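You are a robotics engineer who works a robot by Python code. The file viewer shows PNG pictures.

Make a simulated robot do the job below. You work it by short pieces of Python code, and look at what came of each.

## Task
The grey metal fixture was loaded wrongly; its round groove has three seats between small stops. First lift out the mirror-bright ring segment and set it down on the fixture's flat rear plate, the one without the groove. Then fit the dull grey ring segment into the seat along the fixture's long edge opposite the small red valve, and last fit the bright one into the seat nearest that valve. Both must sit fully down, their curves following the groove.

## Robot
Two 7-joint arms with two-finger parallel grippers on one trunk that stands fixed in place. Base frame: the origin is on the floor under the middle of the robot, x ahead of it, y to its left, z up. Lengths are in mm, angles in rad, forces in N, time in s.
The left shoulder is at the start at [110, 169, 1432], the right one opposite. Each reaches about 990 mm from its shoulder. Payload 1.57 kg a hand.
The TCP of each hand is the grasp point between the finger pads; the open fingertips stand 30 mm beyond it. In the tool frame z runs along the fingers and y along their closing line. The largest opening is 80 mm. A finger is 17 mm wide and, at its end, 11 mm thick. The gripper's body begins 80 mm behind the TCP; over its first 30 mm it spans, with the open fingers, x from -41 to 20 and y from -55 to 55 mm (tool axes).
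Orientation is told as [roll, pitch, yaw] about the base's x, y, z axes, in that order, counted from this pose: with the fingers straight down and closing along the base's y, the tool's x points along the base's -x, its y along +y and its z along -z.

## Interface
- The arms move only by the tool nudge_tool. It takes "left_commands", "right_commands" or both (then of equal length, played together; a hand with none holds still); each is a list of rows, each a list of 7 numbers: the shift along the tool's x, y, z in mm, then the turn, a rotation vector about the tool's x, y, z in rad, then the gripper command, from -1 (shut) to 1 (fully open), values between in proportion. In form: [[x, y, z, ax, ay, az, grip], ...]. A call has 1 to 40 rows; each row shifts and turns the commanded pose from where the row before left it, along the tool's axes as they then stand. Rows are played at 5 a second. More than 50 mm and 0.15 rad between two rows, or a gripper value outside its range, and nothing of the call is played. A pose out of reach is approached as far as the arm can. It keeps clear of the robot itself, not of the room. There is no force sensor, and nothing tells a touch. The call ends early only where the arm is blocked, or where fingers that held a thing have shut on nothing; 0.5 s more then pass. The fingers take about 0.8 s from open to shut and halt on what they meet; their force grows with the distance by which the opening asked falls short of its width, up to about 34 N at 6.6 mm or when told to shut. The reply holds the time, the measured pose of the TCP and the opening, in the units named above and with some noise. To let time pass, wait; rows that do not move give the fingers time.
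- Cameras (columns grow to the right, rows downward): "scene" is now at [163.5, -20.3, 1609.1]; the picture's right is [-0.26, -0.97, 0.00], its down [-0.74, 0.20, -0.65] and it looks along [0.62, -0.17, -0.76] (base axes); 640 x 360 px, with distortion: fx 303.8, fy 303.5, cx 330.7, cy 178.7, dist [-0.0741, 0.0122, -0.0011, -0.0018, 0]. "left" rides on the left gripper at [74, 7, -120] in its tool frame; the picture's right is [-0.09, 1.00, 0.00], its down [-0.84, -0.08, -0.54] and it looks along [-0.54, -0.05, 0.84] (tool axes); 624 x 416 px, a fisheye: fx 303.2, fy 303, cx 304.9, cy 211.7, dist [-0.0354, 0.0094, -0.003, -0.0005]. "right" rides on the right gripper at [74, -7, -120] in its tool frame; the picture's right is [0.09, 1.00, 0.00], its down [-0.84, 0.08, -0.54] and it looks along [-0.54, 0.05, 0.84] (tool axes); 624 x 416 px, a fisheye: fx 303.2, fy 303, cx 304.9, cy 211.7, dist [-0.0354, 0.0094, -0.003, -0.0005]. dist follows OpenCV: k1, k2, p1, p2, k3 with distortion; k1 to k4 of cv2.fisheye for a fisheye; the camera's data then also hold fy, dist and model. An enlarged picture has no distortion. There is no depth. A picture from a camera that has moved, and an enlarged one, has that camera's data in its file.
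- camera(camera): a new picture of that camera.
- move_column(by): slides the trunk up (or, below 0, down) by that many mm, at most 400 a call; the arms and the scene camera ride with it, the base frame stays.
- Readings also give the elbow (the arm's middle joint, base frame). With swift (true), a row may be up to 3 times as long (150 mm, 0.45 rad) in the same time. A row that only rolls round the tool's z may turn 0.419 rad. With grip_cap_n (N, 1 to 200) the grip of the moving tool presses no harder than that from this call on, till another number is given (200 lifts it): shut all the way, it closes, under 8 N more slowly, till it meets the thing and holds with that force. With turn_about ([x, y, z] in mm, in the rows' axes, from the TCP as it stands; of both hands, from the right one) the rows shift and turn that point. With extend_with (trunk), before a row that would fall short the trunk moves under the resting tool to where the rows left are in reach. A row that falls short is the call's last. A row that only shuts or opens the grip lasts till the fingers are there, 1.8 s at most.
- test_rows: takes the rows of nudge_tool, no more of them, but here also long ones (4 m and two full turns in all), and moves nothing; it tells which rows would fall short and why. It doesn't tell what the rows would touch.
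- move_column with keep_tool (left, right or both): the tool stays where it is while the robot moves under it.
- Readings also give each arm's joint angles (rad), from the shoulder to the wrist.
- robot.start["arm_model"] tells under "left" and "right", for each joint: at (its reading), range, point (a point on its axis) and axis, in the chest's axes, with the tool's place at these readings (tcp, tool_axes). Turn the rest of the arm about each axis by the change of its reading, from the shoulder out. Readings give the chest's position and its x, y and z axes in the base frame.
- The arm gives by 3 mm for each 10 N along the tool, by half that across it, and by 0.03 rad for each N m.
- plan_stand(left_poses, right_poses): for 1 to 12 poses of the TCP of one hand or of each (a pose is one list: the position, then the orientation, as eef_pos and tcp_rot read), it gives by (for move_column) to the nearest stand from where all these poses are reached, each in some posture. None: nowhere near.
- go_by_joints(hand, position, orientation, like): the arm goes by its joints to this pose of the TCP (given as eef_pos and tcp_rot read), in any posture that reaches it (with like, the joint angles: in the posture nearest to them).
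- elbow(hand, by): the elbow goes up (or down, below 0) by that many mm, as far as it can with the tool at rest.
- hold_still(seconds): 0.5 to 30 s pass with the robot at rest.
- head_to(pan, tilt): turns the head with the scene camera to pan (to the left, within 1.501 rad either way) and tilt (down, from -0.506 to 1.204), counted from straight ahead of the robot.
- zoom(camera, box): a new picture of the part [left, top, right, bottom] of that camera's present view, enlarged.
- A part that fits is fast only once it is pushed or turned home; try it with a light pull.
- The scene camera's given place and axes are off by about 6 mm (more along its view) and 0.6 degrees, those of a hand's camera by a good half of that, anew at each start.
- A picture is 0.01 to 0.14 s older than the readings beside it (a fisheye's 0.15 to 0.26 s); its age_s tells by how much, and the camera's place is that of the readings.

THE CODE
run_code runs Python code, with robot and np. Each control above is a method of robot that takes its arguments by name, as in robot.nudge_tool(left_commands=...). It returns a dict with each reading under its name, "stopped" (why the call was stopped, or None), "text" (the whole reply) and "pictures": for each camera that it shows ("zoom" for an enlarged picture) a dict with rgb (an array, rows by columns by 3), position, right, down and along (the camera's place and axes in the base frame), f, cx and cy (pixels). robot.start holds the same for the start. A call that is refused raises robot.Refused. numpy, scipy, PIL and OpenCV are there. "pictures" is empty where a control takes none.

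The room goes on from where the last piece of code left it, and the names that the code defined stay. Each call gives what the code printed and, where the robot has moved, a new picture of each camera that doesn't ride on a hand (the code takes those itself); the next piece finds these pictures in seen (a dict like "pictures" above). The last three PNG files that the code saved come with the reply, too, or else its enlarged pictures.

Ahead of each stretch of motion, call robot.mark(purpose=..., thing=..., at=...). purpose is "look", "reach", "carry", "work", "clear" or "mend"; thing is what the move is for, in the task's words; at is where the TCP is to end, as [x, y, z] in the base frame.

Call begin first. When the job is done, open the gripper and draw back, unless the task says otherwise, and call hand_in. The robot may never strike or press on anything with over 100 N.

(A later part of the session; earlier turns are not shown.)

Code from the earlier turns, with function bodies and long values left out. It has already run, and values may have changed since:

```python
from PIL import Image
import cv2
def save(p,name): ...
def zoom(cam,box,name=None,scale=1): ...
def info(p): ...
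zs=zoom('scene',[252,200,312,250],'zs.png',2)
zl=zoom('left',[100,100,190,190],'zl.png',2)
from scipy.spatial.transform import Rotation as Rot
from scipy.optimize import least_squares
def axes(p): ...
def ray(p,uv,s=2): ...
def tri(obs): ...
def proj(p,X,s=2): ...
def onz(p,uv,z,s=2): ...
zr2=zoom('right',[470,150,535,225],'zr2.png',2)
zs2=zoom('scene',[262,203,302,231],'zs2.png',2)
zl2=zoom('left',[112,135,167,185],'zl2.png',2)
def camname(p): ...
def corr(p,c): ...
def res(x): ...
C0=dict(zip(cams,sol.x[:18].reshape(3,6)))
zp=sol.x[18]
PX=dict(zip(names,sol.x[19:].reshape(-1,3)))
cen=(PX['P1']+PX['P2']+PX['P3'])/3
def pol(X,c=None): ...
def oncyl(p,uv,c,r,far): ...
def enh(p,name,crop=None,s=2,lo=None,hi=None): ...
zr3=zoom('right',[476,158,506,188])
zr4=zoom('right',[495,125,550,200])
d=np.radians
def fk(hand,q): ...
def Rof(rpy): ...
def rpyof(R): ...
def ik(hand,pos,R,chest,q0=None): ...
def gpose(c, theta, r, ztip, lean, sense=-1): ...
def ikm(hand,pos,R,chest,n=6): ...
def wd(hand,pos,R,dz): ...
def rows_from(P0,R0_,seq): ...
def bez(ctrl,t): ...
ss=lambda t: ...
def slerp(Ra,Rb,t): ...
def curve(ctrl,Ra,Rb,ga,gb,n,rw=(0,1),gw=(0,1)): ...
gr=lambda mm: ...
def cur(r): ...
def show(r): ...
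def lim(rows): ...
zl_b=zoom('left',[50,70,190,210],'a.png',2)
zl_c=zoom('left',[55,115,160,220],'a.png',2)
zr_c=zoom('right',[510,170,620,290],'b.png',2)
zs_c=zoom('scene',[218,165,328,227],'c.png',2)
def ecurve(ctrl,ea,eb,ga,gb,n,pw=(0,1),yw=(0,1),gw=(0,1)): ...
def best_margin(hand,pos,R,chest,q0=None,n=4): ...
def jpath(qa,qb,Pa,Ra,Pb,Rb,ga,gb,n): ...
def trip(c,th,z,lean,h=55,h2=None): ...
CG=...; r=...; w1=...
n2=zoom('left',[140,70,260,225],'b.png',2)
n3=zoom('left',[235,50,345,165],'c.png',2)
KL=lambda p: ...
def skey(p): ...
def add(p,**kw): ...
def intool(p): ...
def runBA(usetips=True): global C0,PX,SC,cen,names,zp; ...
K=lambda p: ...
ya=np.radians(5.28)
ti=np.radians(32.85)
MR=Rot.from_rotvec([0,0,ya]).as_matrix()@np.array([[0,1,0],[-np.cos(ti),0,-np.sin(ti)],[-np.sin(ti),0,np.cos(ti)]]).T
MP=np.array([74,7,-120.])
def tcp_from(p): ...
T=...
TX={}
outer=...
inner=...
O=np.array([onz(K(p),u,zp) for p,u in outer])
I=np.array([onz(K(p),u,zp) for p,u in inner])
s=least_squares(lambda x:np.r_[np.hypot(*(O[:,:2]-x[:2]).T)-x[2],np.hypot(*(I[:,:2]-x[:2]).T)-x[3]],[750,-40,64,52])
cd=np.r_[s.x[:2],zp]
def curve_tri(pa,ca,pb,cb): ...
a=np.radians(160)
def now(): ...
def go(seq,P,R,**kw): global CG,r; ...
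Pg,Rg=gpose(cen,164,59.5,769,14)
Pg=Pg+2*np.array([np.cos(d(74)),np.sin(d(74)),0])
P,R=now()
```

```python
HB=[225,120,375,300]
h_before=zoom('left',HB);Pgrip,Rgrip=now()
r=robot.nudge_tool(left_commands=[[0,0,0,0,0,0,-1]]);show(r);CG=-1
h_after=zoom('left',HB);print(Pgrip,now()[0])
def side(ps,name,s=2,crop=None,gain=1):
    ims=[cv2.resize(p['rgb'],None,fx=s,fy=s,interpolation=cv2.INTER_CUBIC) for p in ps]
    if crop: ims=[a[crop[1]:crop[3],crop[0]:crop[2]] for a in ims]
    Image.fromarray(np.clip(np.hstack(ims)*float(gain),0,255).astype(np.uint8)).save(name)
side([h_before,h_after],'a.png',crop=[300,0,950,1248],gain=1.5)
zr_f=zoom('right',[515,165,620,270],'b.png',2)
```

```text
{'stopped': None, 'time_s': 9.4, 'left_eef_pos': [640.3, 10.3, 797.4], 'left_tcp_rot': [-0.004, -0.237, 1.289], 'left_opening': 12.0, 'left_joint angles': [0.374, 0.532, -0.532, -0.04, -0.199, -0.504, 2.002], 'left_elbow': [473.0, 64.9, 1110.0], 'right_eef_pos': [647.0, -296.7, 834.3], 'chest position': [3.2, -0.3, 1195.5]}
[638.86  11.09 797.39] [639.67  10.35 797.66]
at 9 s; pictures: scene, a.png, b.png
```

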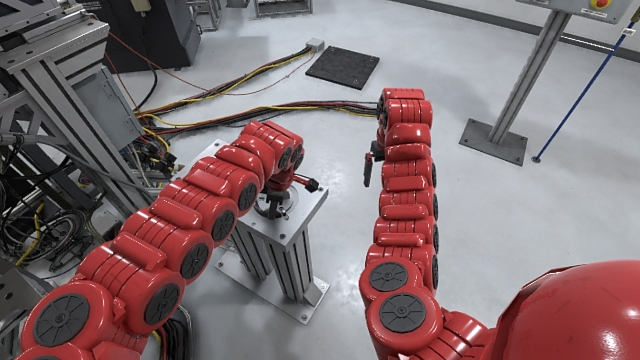

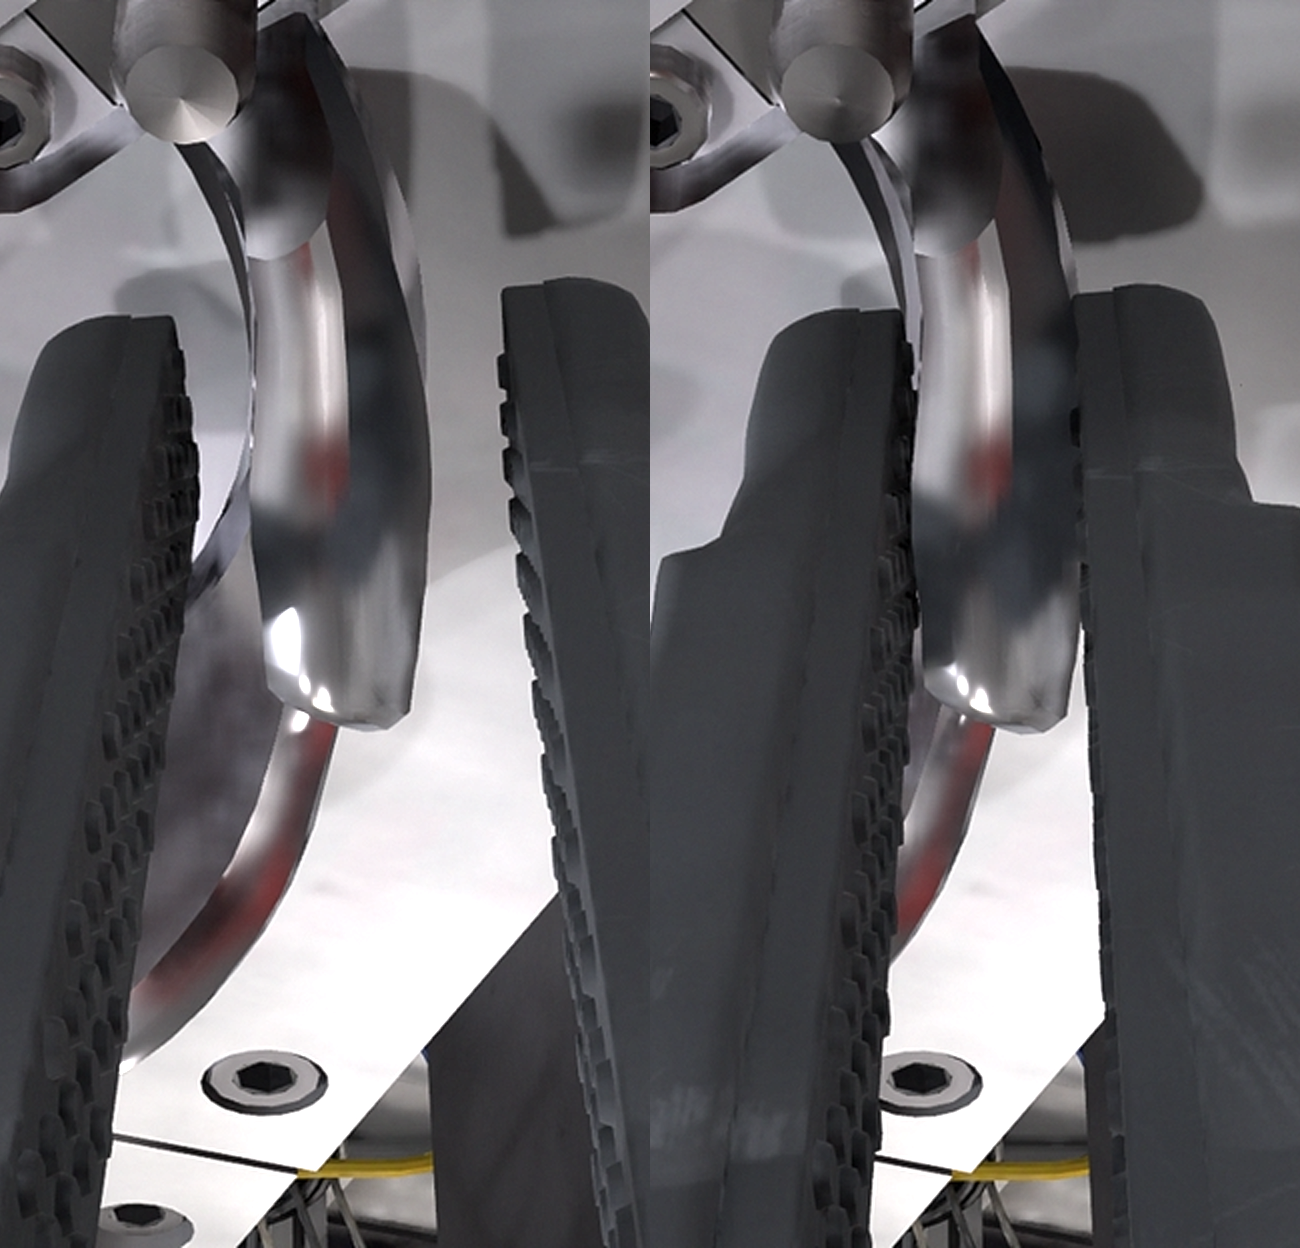

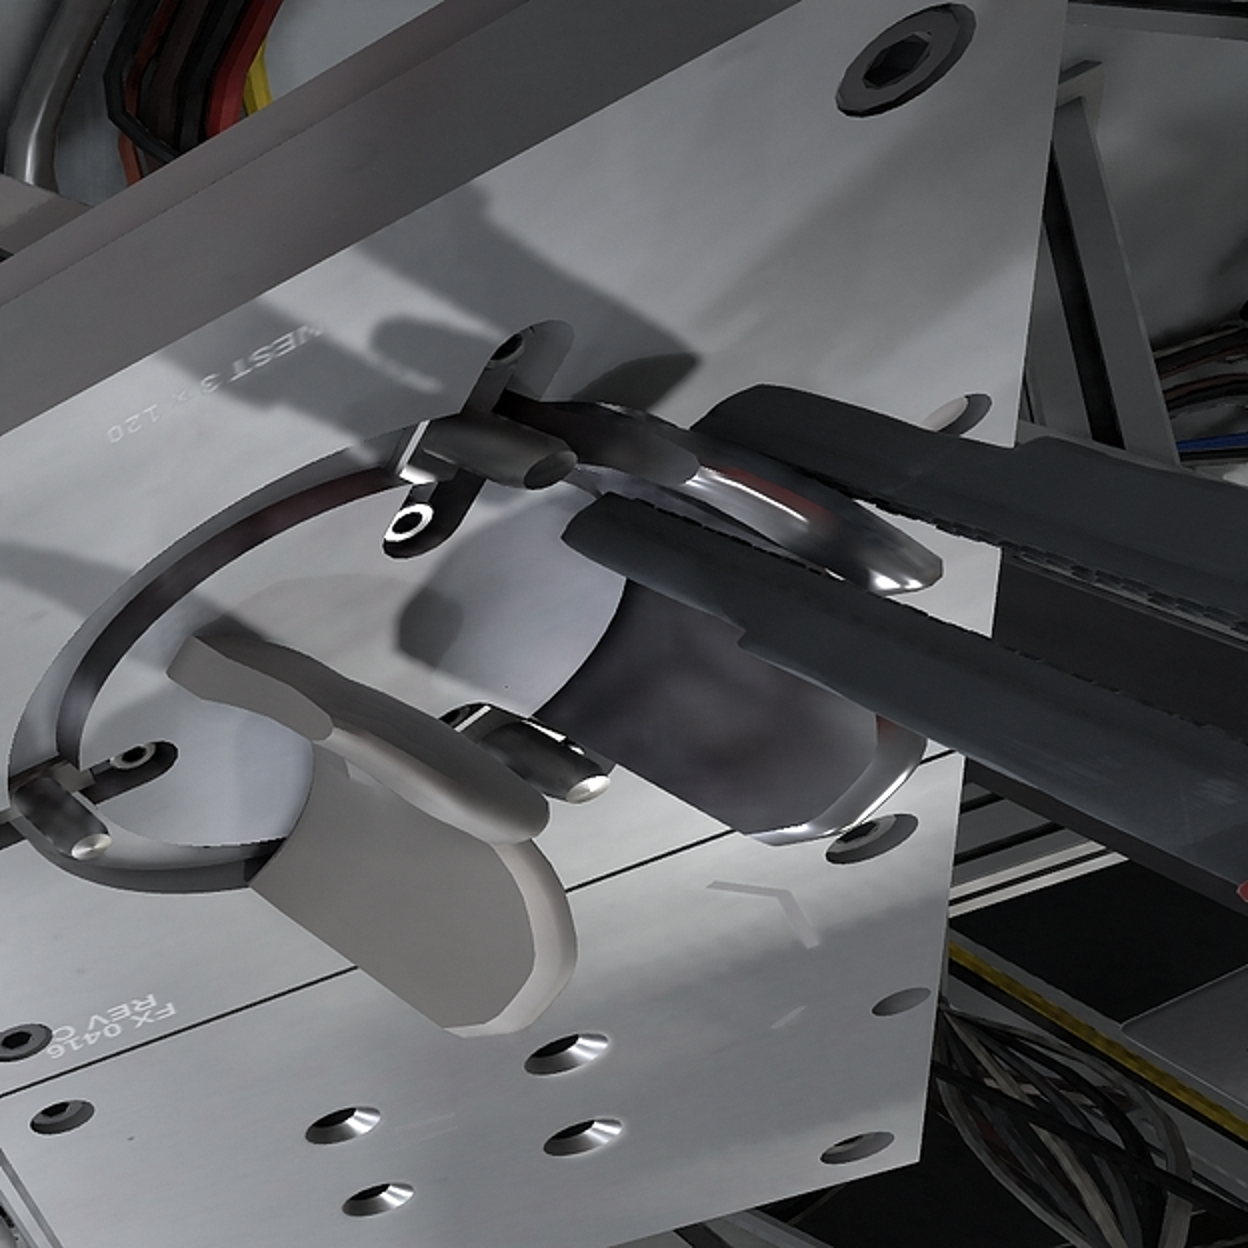

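```python
Rz=lambda a:Rot.from_rotvec([0,0,np.radians(a)]).as_matrix()
zg=zp-7.8
seat1=(np.r_[cen[:2],zg],Rz(135));seat2=(np.r_[cen[:2],zg],Rz(15))
P,R=now()
Pgrip=(Pgrip+P)/2
inhand=(R.T@(seat1[0]-Pgrip),R.T@seat1[1])
def toolfor(part,ih): 
    Rt=part[1]@ih[1].T;return part[0]-Rt@ih[0],Rt
uv2=lambda u,v:np.r_[cen[:2]+np.array([u-v,u+v])/np.sqrt(2),zp]
rear=(uv2(110,15),Rz(55));Pr,Rr=toolfor(rear,inhand);print(Pr,rpyof(Rr))
robot.mark(purpose='carry',thing='mirror-bright ring segment',at=[float(v) for v in Pr])
go(curve([P,P+[0,0,42]],R,R,-1,-1,6),P,R)
h_lift=zoom('left',HB);side([h_after,h_lift],'a.png',crop=[300,0,950,1248],gain=1.5)
zr_g=zoom('right',[519,165,624,270],'b.png',2);zs_g=zoom('scene',[218,165,328,227],'c.png',2)
```

```text
[764.99 149.18 805.32] [-0.01 -0.24 -0.11]
{'stopped': None, 'time_s': 11.0, 'left_eef_pos': [640.2, 10.0, 838.8], 'left_tcp_rot': [0.001, -0.243, 1.291], 'left_opening': 11.9, 'left_joint angles': [0.415, 0.546, -0.56, -0.009, -0.164, -0.553, 1.986], 'left_elbow': [468.9, 66.3, 1128.0], 'right_eef_pos': [647.3, -296.6, 834.1], 'chest position': [3.8, -0.1, 1195.4]}
tcp [640.97  10.46 839.23] err [ 1.3   0.11 -0.43] rot err deg [ 0.42  0.21 -0.03]
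at 11 s; pictures: scene, a.png, b.png, c.png
```

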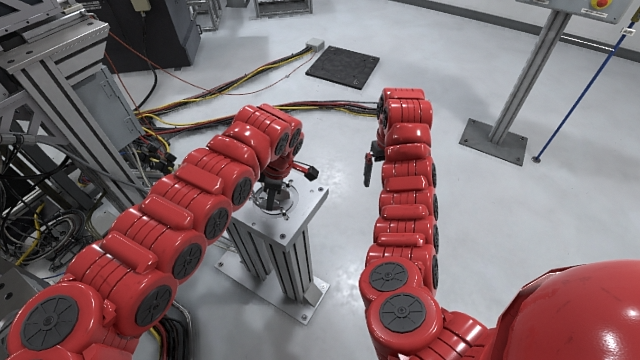

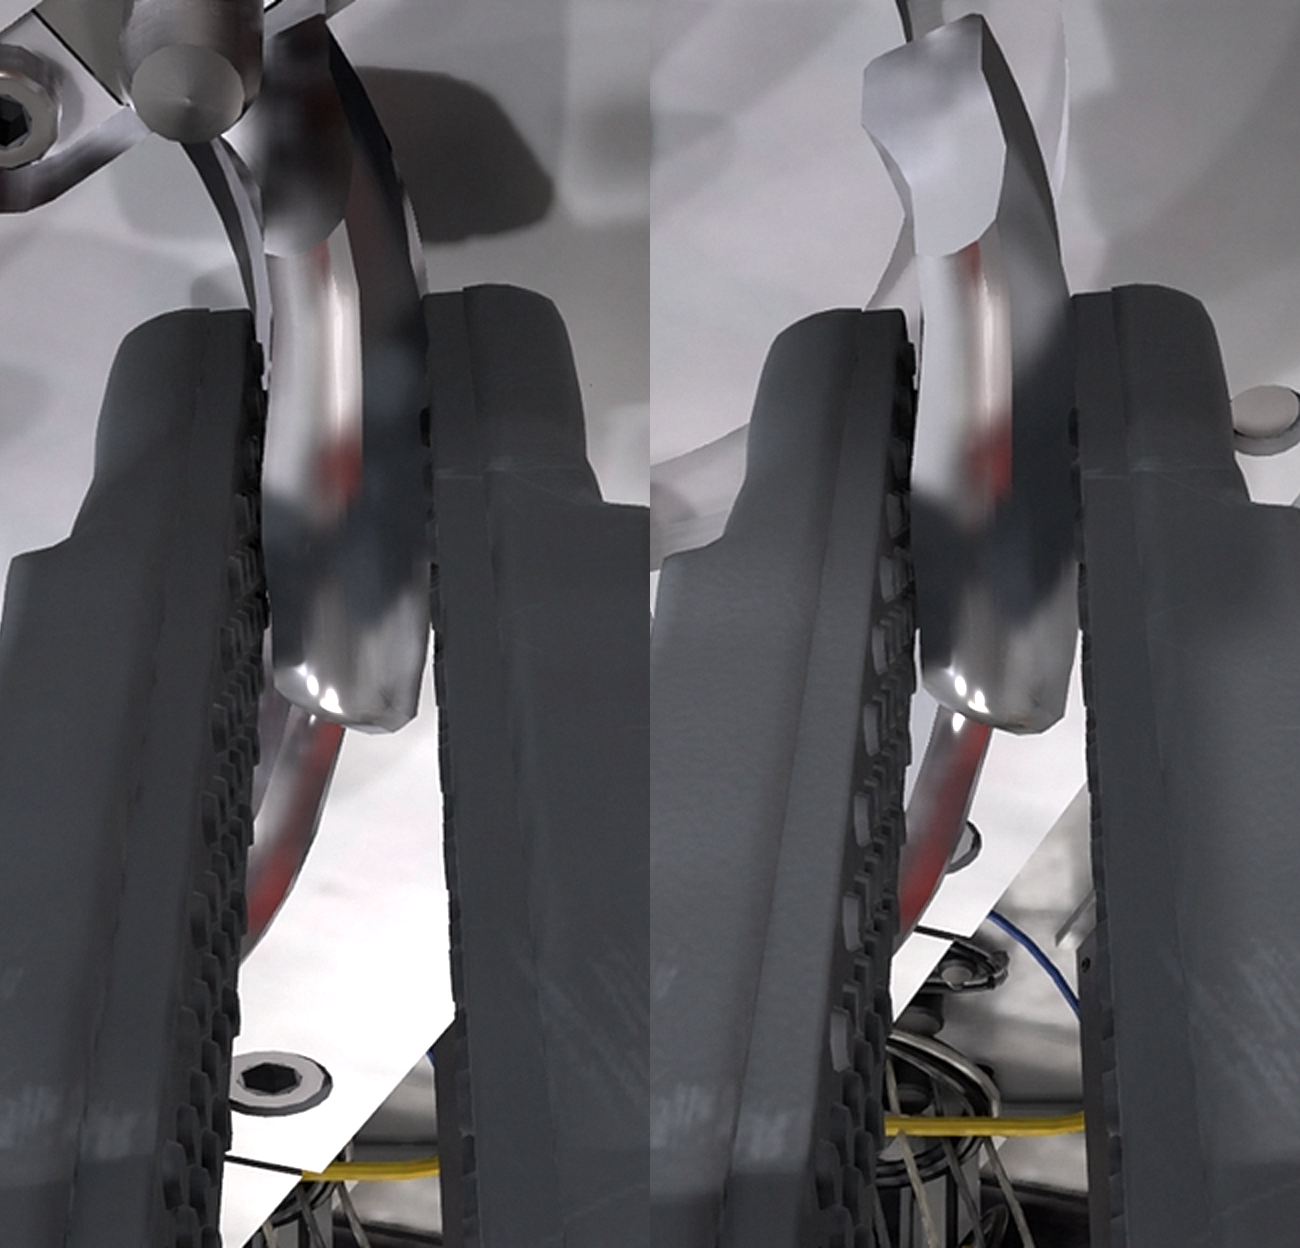

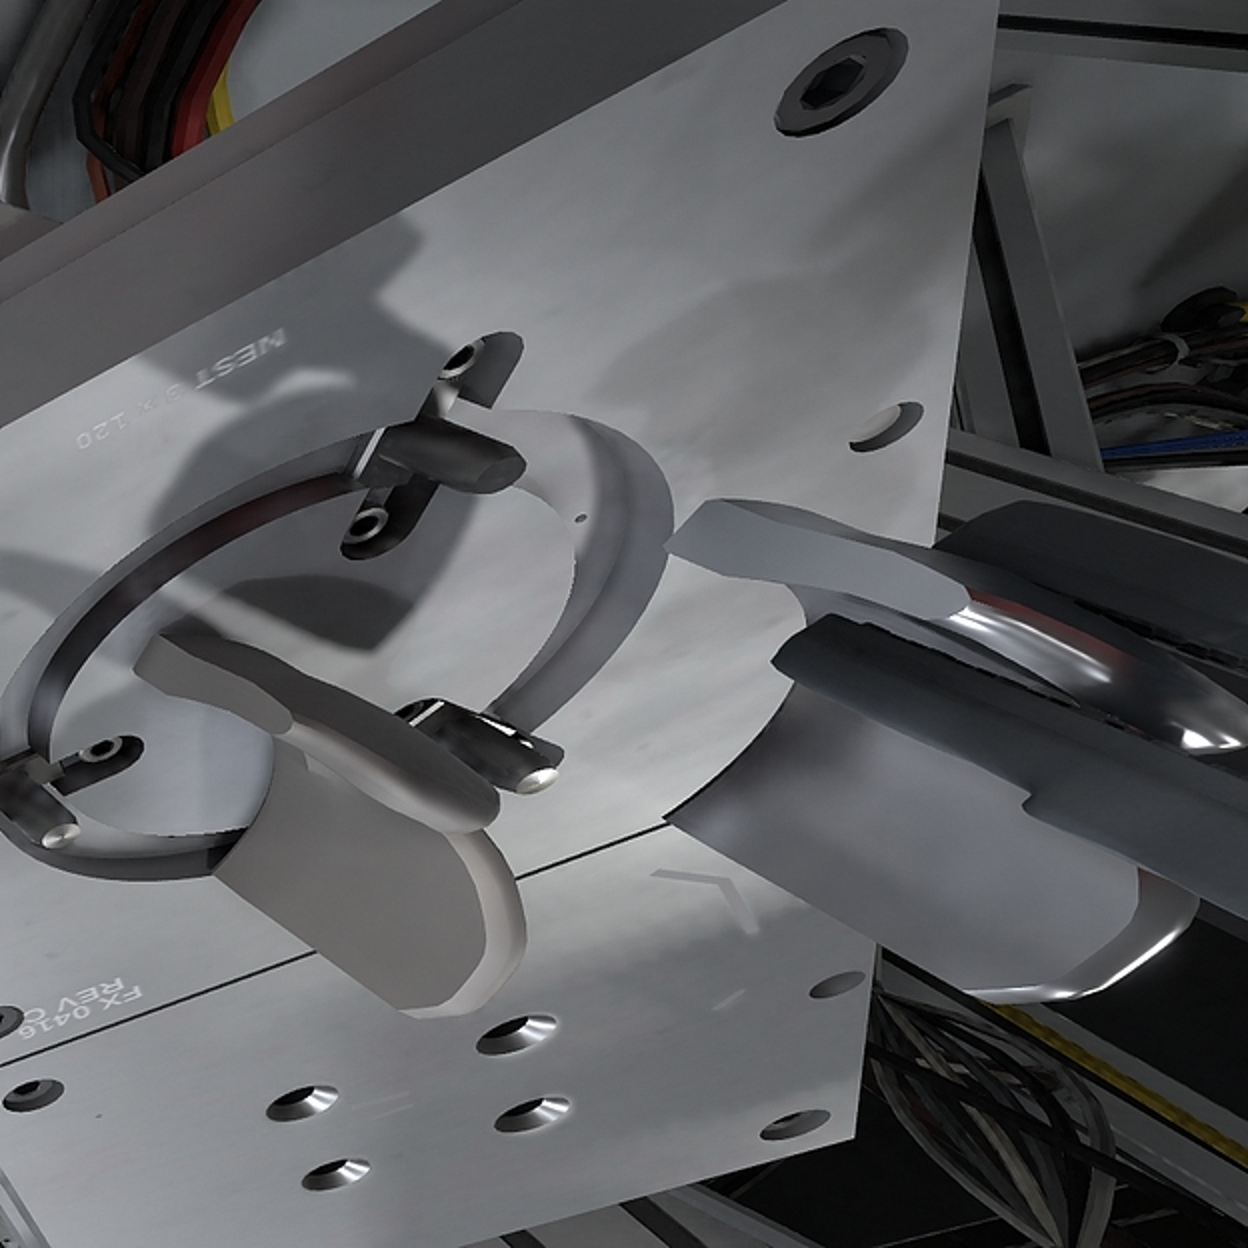

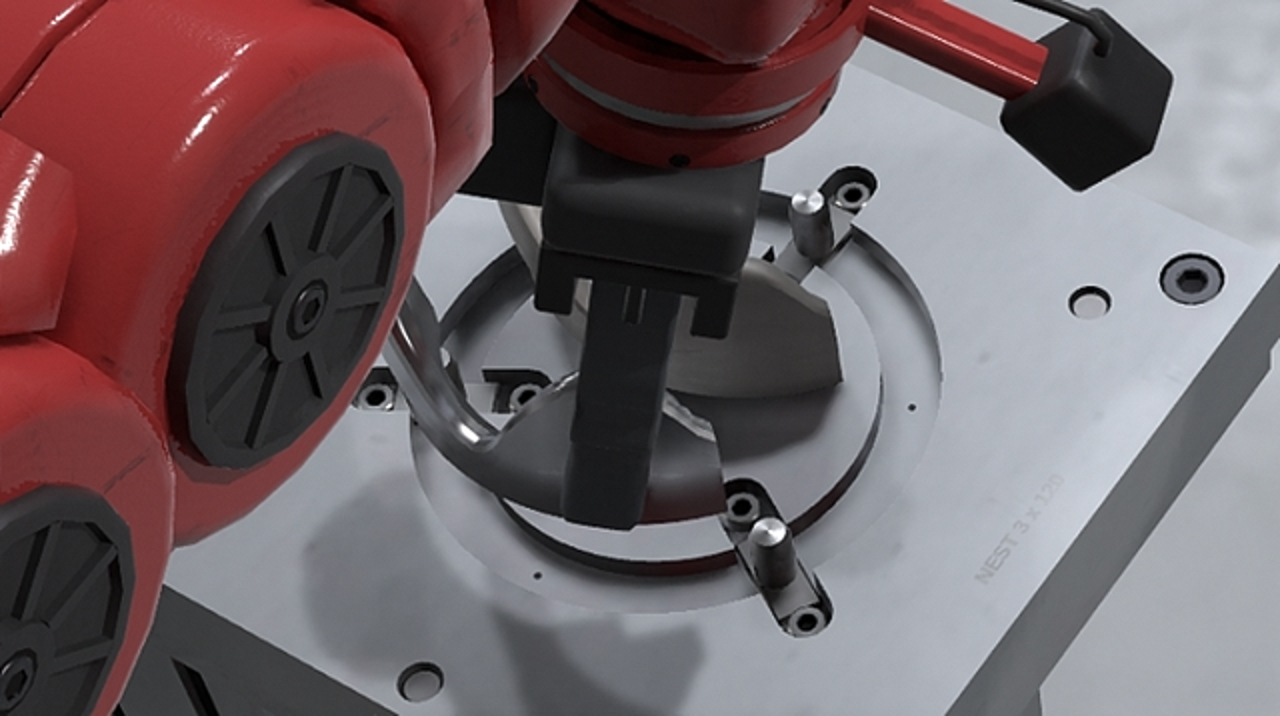

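```python
def register(p,cam,**obs):
    c0=C0[cam]
    def f(x):
        q=corr(p,c0+x);return np.r_[np.concatenate([proj(q,PX[k])[0]-uv for k,uv in obs.items()])/1.0,x[:3]/.8,x[3:]/.002]
    s=least_squares(f,np.zeros(6),x_scale=[1,1,1,.003,.003,.003]);print('reg',cam,s.x[:3],np.degrees(s.x[3:]),'rms',np.sqrt(np.mean(s.fun[:-6]**2)))
    return c0+s.x
cyl=lambda r_,a,h:np.array([r_*np.cos(d(a)),r_*np.sin(d(a)),h])
MD={'LBO':cyl(62.7,52.4,0.2),'LBI':cyl(52.9,52.4,0.3),'L3':cyl(65.25,52.3,20.4),'L4':cyl(64.7,52.3,28.8),'L5':cyl(63.4,52.3,30.4),'LTI':cyl(58.95,52.4,29.4),'HBI':cyl(52.55,-52.2,0.8),'HTI':cyl(58.1,-51.6,41),'K':cyl(53.2,27,47.3)}
def fitpart(obs,part0,prior=(20,.3),flatz=None):
    def f(x):
        Rp=Rot.from_rotvec(x[3:]).as_matrix()@part0[1];Pp=part0[0]+x[:3];rr=[]
        for p,o in obs:
            for k,uv in o.items():
                oo,dd=ray(p,uv);rr.append(np.cross(Pp+Rp@MD[k]-oo,dd)/.4)
        rr+= [x[:3]/prior[0],x[3:]/prior[1]]
        if flatz is not None: rr.append(np.r_[(Pp[2]-flatz)/.05,x[3:5]/.001])
        return np.concatenate(rr)
    s=least_squares(f,np.zeros(6),x_scale=[1,1,1,.02,.02,.02],loss='soft_l1');x=s.x
    n=sum(len(o) for p,o in obs)
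    print('fit shift',x[:3],'rot deg',np.degrees(x[3:]),'res mm',np.linalg.norm(s.fun[:3*n].reshape(-1,3),axis=1)*.4)
    out=part0[0]+x[:3],Rot.from_rotvec(x[3:]).as_matrix()@part0[1]
    print(' foot pts polar',[pol(out[0]+out[1]@cyl(57.8,a,0)) for a in (52.4,0,-52.4)])
    return out
KL=lambda p:corr(p,C0['left'])
c=register(zr_g,'right',A=(841,82),W1=(886,427),P3=(537,780),P2=(61,835),h1=(519,1034),h2=(302,1102),h3=(533,1114),h4=(335,1172),H=(795,1125),E=(33,1094))
P,R=now();part=(P+R@inhand[0],R@inhand[1])
fp=fitpart([(corr(zr_g,c),dict(LBO=(715,498),LBI=(664,547),HBI=(665,818),HTI=(985,998),L5=(971,600),LTI=(950,617))),(KL(h_lift),dict(LBO=(627,15),LBI=(521,60),LTI=(568,256),L5=(630,240),L4=(647,220),L3=(656,148),K=(573,683)))],part)
arc=np.array([cyl(r_,a,0) for r_ in (52.5,65.5) for a in np.linspace(-52.4,52.4,15)])
dull=(cd.copy(),Rz(135.5));dpts=dull[0]+arc@dull[1].T
ih1=(R.T@(fp[0]-P),R.T@fp[1]);Pr,Rr=toolfor(rear,ih1);print(Pr,np.degrees(rpyof(Rr)))
seq=curve([P,[655,110,850],Pr+[-25,10,45],Pr+[0,0,8]],R,Rr,-1,-1,17,rw=(0,.92))
print(lim(rows_from(P,R,seq)),robot.test_rows(left_commands=rows_from(P,R,seq))['text'])
for Pn,Rn,g in seq:
    pts=Pn+(ih1[0]+arc@ih1[1].T)@Rn.T
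    print(Pn,'clear',np.linalg.norm(pts[:,None,:2]-dpts[None,:,:2],axis=2).min().round(0),'low',(pts[:,2].min()-zp).round(1))
```

```text
reg right [-0.68  0.85 -0.24] [ 0.1  -0.   -0.04] rms 1.0398136126861806
fit shift [-2.51 -0.67 -2.03] rot deg [ 0.64  1.66 -0.54] res mm [0.79 0.85 0.34 1.84 0.55 1.83 0.52 0.45 0.47 0.18 0.26 0.29 1.24]
 foot pts polar [array([  58.83, -172.66,   33.32]), array([ 58.01, 135.54,  33.68]), array([57.04, 82.9 , 32.4 ])]
[765.82 148.22 805.58] [ -2.14 -13.4   -5.09]
(np.float64(18.555035622066796), np.float64(0.13258632461670208)) every row is in reach
[641.27  12.53 839.45] clear 30.0 low 32.5
[642.25  18.38 840.07] clear 32.0 low 33.1
[644.15  27.44 841.01] clear 33.0 low 34.1
[647.3   39.1  842.16] clear 36.0 low 35.2
[652.04  52.69 843.37] clear 39.0 low 36.4
[658.66  67.48 844.49] clear 43.0 low 37.6
[667.27  82.72 845.31] clear 48.0 low 38.5
[677.83  97.67 845.62] clear 52.0 low 38.9
[690.05 111.62 845.19] clear 56.0 low 38.7
[703.46 123.99 843.77] clear 61.0 low 37.4
[717.43 134.25 841.18] clear 66.0 low 35.0
[731.13 142.01 837.25] clear 71.0 low 31.3
[743.61 146.99 832.  ] clear 75.0 low 26.2
[753.77 149.25 825.82] clear 78.0 low 20.1
[760.79 149.39 819.75] clear 80.0 low 14.1
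[764.63 148.64 815.26] clear 81.0 low 9.7
[765.82 148.22 813.58] clear 82.0 low 8.0
at 11 s; pictures: scene
```

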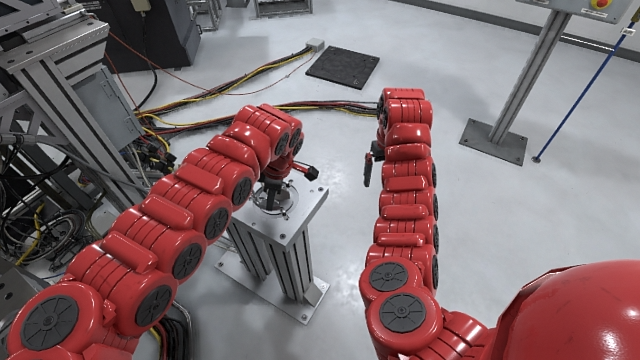

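```python
ihm=((ih1[0]+inhand[0])/2,slerp(inhand[1],ih1[1],.5));Pr,Rr=toolfor(rear,ihm)
seq=curve([P,[665,90,848],Pr+[-25,5,45],Pr+[0,0,7]],R,Rr,-1,-1,16,rw=(0,.95))
robot.mark(purpose='carry',thing='mirror-bright ring segment',at=[float(v) for v in Pr])
print(lim(rows_from(P,R,seq)))
go(seq,P,R)
k1=zoom('left',[110,20,480,330],'a.png',2)
zr_h=zoom('right',[500,230,605,335],'b.png',2);zs_h=zoom('scene',[175,135,305,215],'c.png',2)
```

```text
(np.float64(18.95846070559018), np.float64(0.1370580133104734))
{'stopped': None, 'time_s': 14.8, 'left_eef_pos': [765.7, 150.4, 813.4], 'left_tcp_rot': [-0.014, -0.237, -0.091], 'left_opening': 11.9, 'left_joint angles': [0.433, 0.508, -0.304, -0.002, -0.033, -0.429, 0.084], 'left_elbow': [513.9, 193.3, 1101.4], 'right_eef_pos': [647.3, -296.4, 834.2], 'chest position': [3.8, 0.4, 1196.0]}
tcp [764.45 150.47 814.66] err [-0.96  1.78  2.21] rot err deg [ 0.37 -0.08  0.34]
at 15 s; pictures: scene, a.png, b.png, c.png
```

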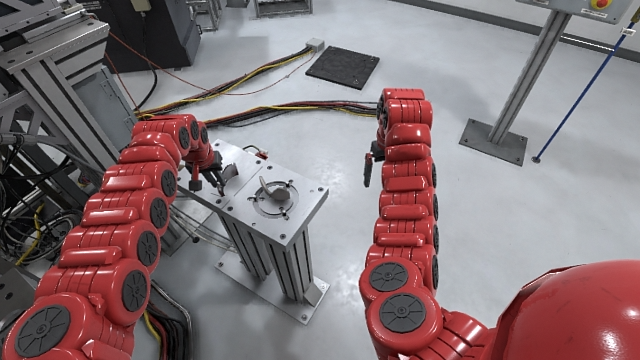

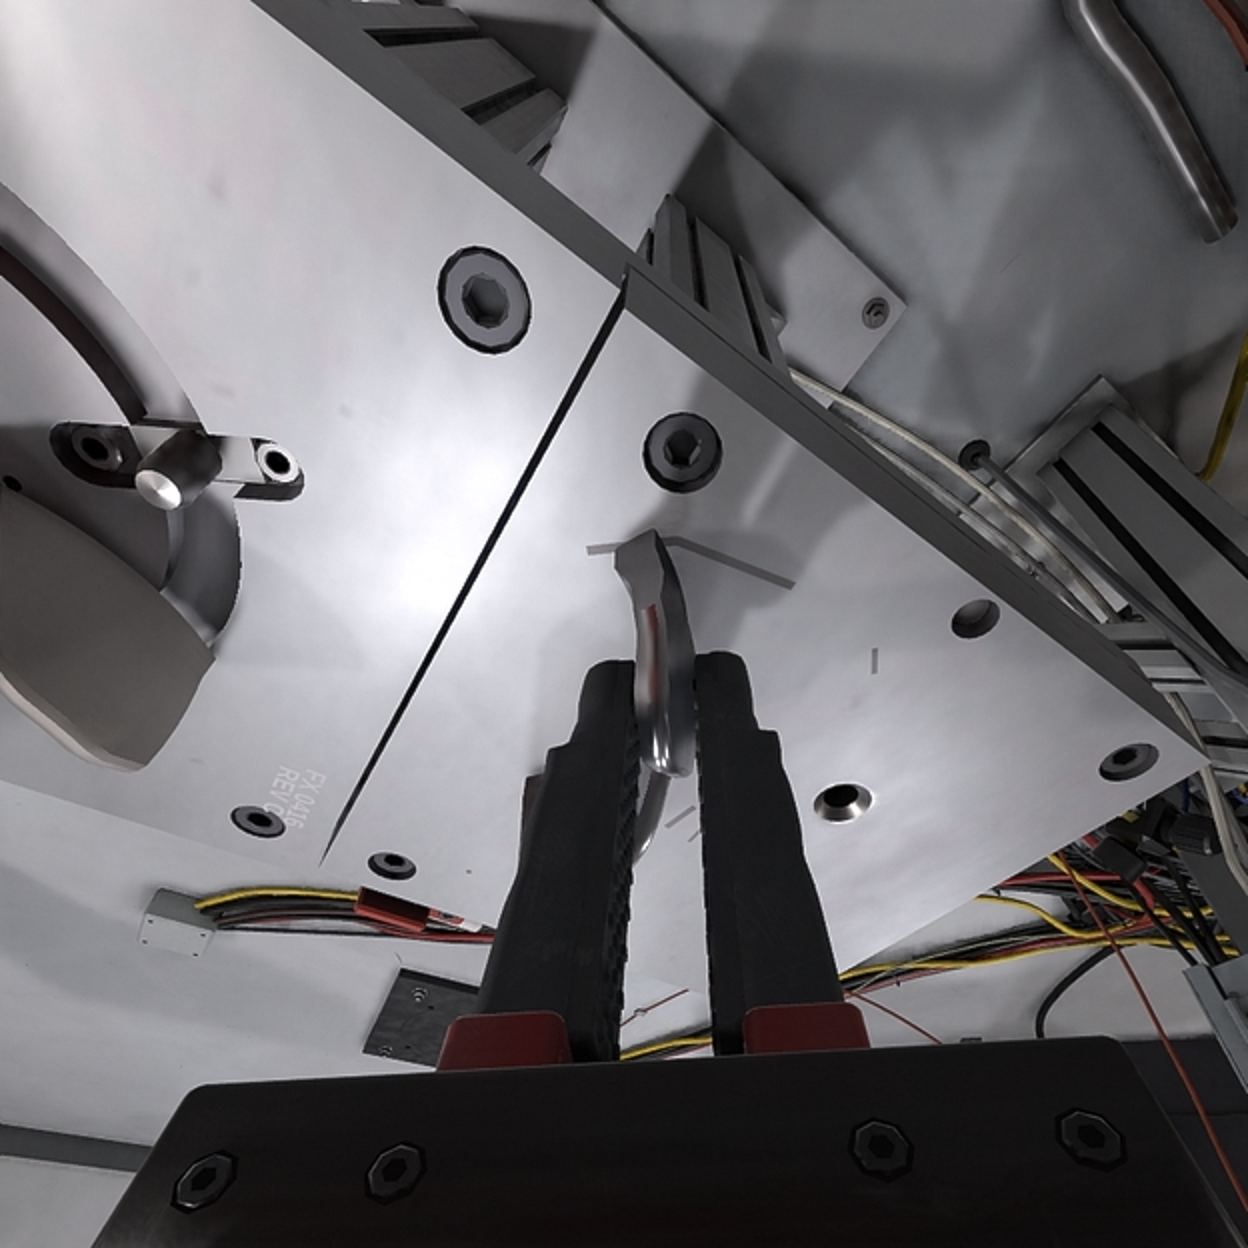

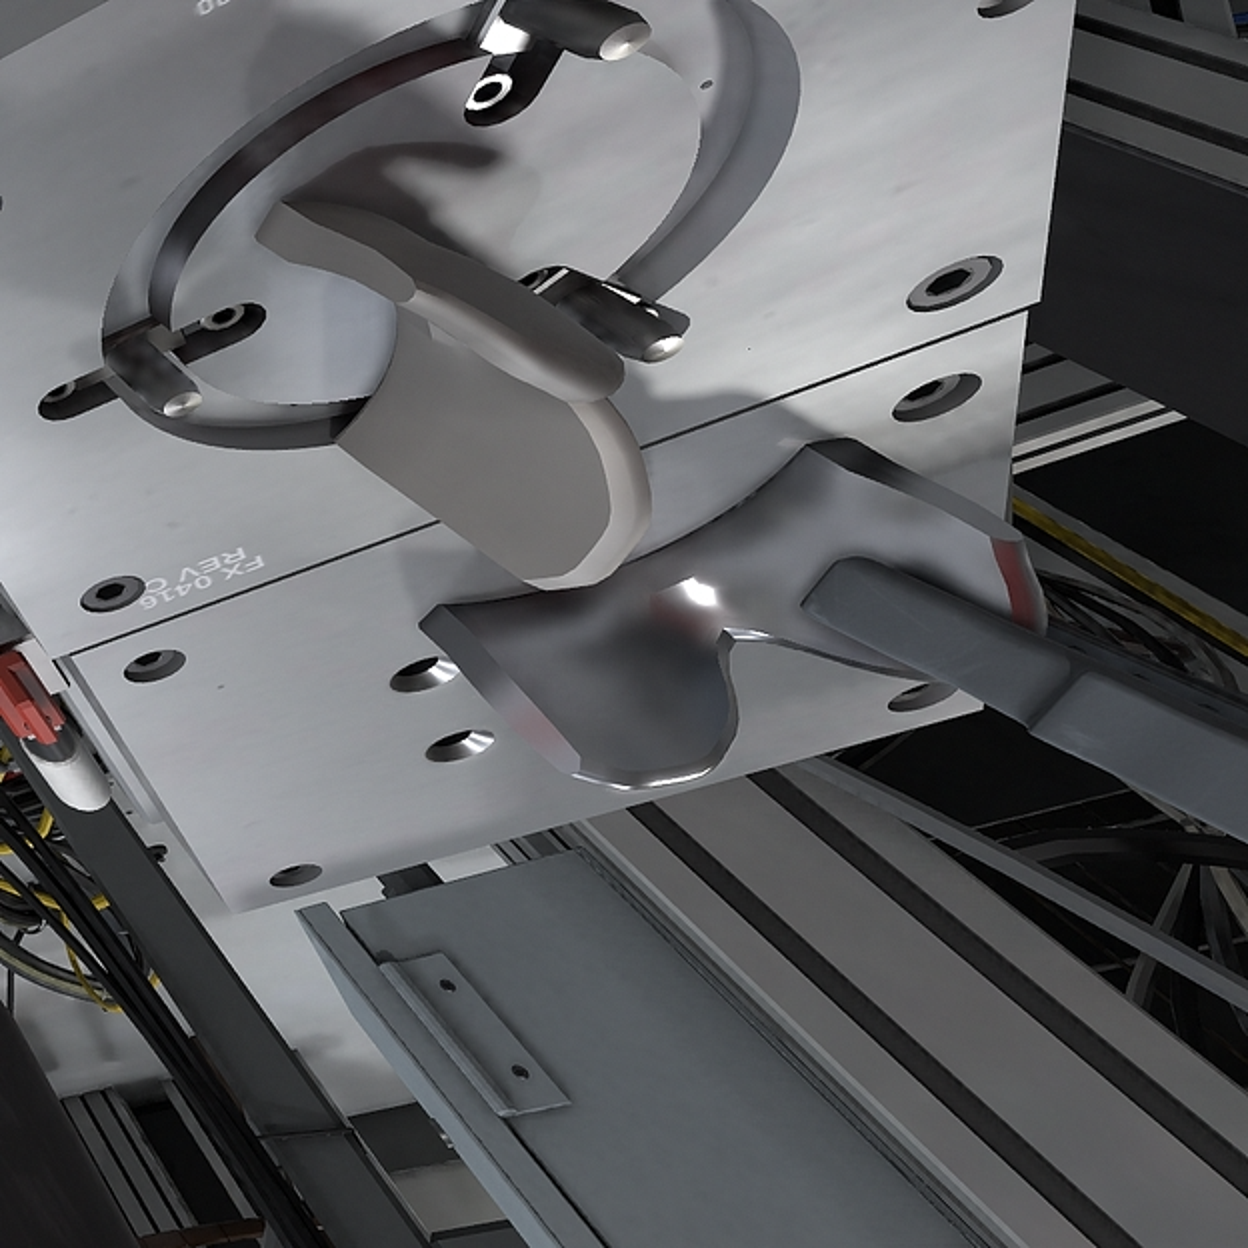

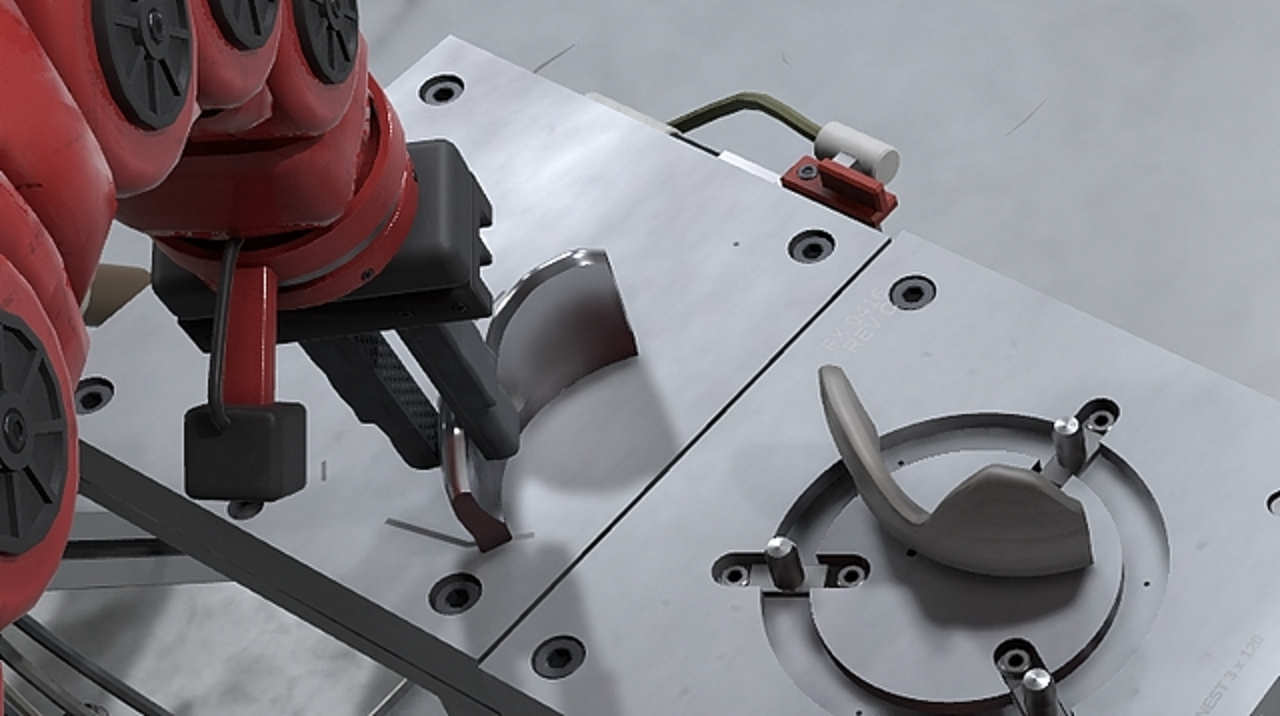

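```python
cl=register(k1,'left',D=(485,299),Fs=(683,451),P3=(158,489),d3=(12,483),C=(258,821),E=(392,865),h3=(844,802),H=(1129,761))
cr=register(zr_h,'right',D=(955,283),Fs=(936,397),C=(113,594),E=(155,665),h2=(424,674),h4=(460,745),G=(296,875),P1=(625,41),P2=(182,403),P3=(663,348))
cs=register(zs_h,'scene',G=(441,89),E=(811,246),C=(912,292),Fs=(455,594),D=(558,656),P2=(1066,426),P3=(779,547),P1=(1037,680),d1=(1147,584),d2=(902,463),d3=(911,553))
ol=dict(LBO=(655,529),LBI=(615,547));orr=dict(LBO=(850,438),LBI=(807,445),HBI=(441,604),HTI=(581,765),LTI=(992,541));os_=dict(LBO=(484,553),LBI=(511,540),HBI=(638,353),HTI=(606,252))
for k in ['LBO','LBI','HBI','HTI']:
    print(k,*tri([(corr(p,c),o[k]) for p,c,o in [(k1,cl,ol),(zr_h,cr,orr),(zs_h,cs,os_)] if k in o]))
P,R=now();part=(P+R@ihm[0],R@ihm[1])
fp=fitpart([(corr(k1,cl),ol),(corr(zr_h,cr),orr),(corr(zs_h,cs),os_)],part)
print(np.degrees(Rot.from_matrix(fp[1]).as_euler('xyz')))
for k in ['LBO','LBI','HBI','HTI']:print(k,fp[0]+fp[1]@MD[k])
```

```text
reg left [ 1.14  1.61 -0.02] [0.03 0.03 0.09] rms 1.2327220584606349
reg right [-0.5   0.67 -0.15] [ 0.13  0.06 -0.02] rms 0.890144227096947
reg scene [-0.06 -0.13  0.2 ] [-0.    0.02  0.01] rms 0.5684017554995865
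LBO [745.61 151.52 761.08] [np.float64(0.5678075722886214), np.float64(0.2814178605011339), np.float64(0.7726826583888439)]
LBI [748.27 142.08 761.57] [np.float64(0.4599902302792438), np.float64(0.3967167345224528), np.float64(0.7945268159360602)]
HBI [818.44  96.72 761.48] [np.float64(0.11467020461361009), np.float64(0.11467020461352348)]
HTI [826.2   97.23 803.79] [np.float64(0.7660299417146519), np.float64(0.7660299417148391)]
fit shift [ 1.09  0.77 -7.54] rot deg [-1.38  1.23  1.44] res mm [0.54 0.42 0.18 0.15 0.42 1.73 0.54 1.04 1.3  0.41 3.27]
 foot pts polar [array([153.74,  71.52,   0.71]), array([171.33,  54.55,  -0.2 ]), array([157.65,  37.34,   0.07])]
[ 0.4   1.48 56.78]
LBO [745.5  151.32 761.67]
LBI [748.72 142.06 761.87]
HBI [818.48  96.29 761.79]
HTI [824.77  98.05 801.85]
at 15 s; pictures: none, as the robot has not moved
```

```python
h_rear=zoom('left',HB);side([h_lift,h_rear],'a.png',crop=[300,0,950,1248],gain=1.5)
k2=zoom('left',[215,90,385,290],'b.png',2)
zs_i=zoom('scene',[195,150,260,205],'c.png',2)
```

```text
at 15 s; pictures: a.png, b.png, c.png
```

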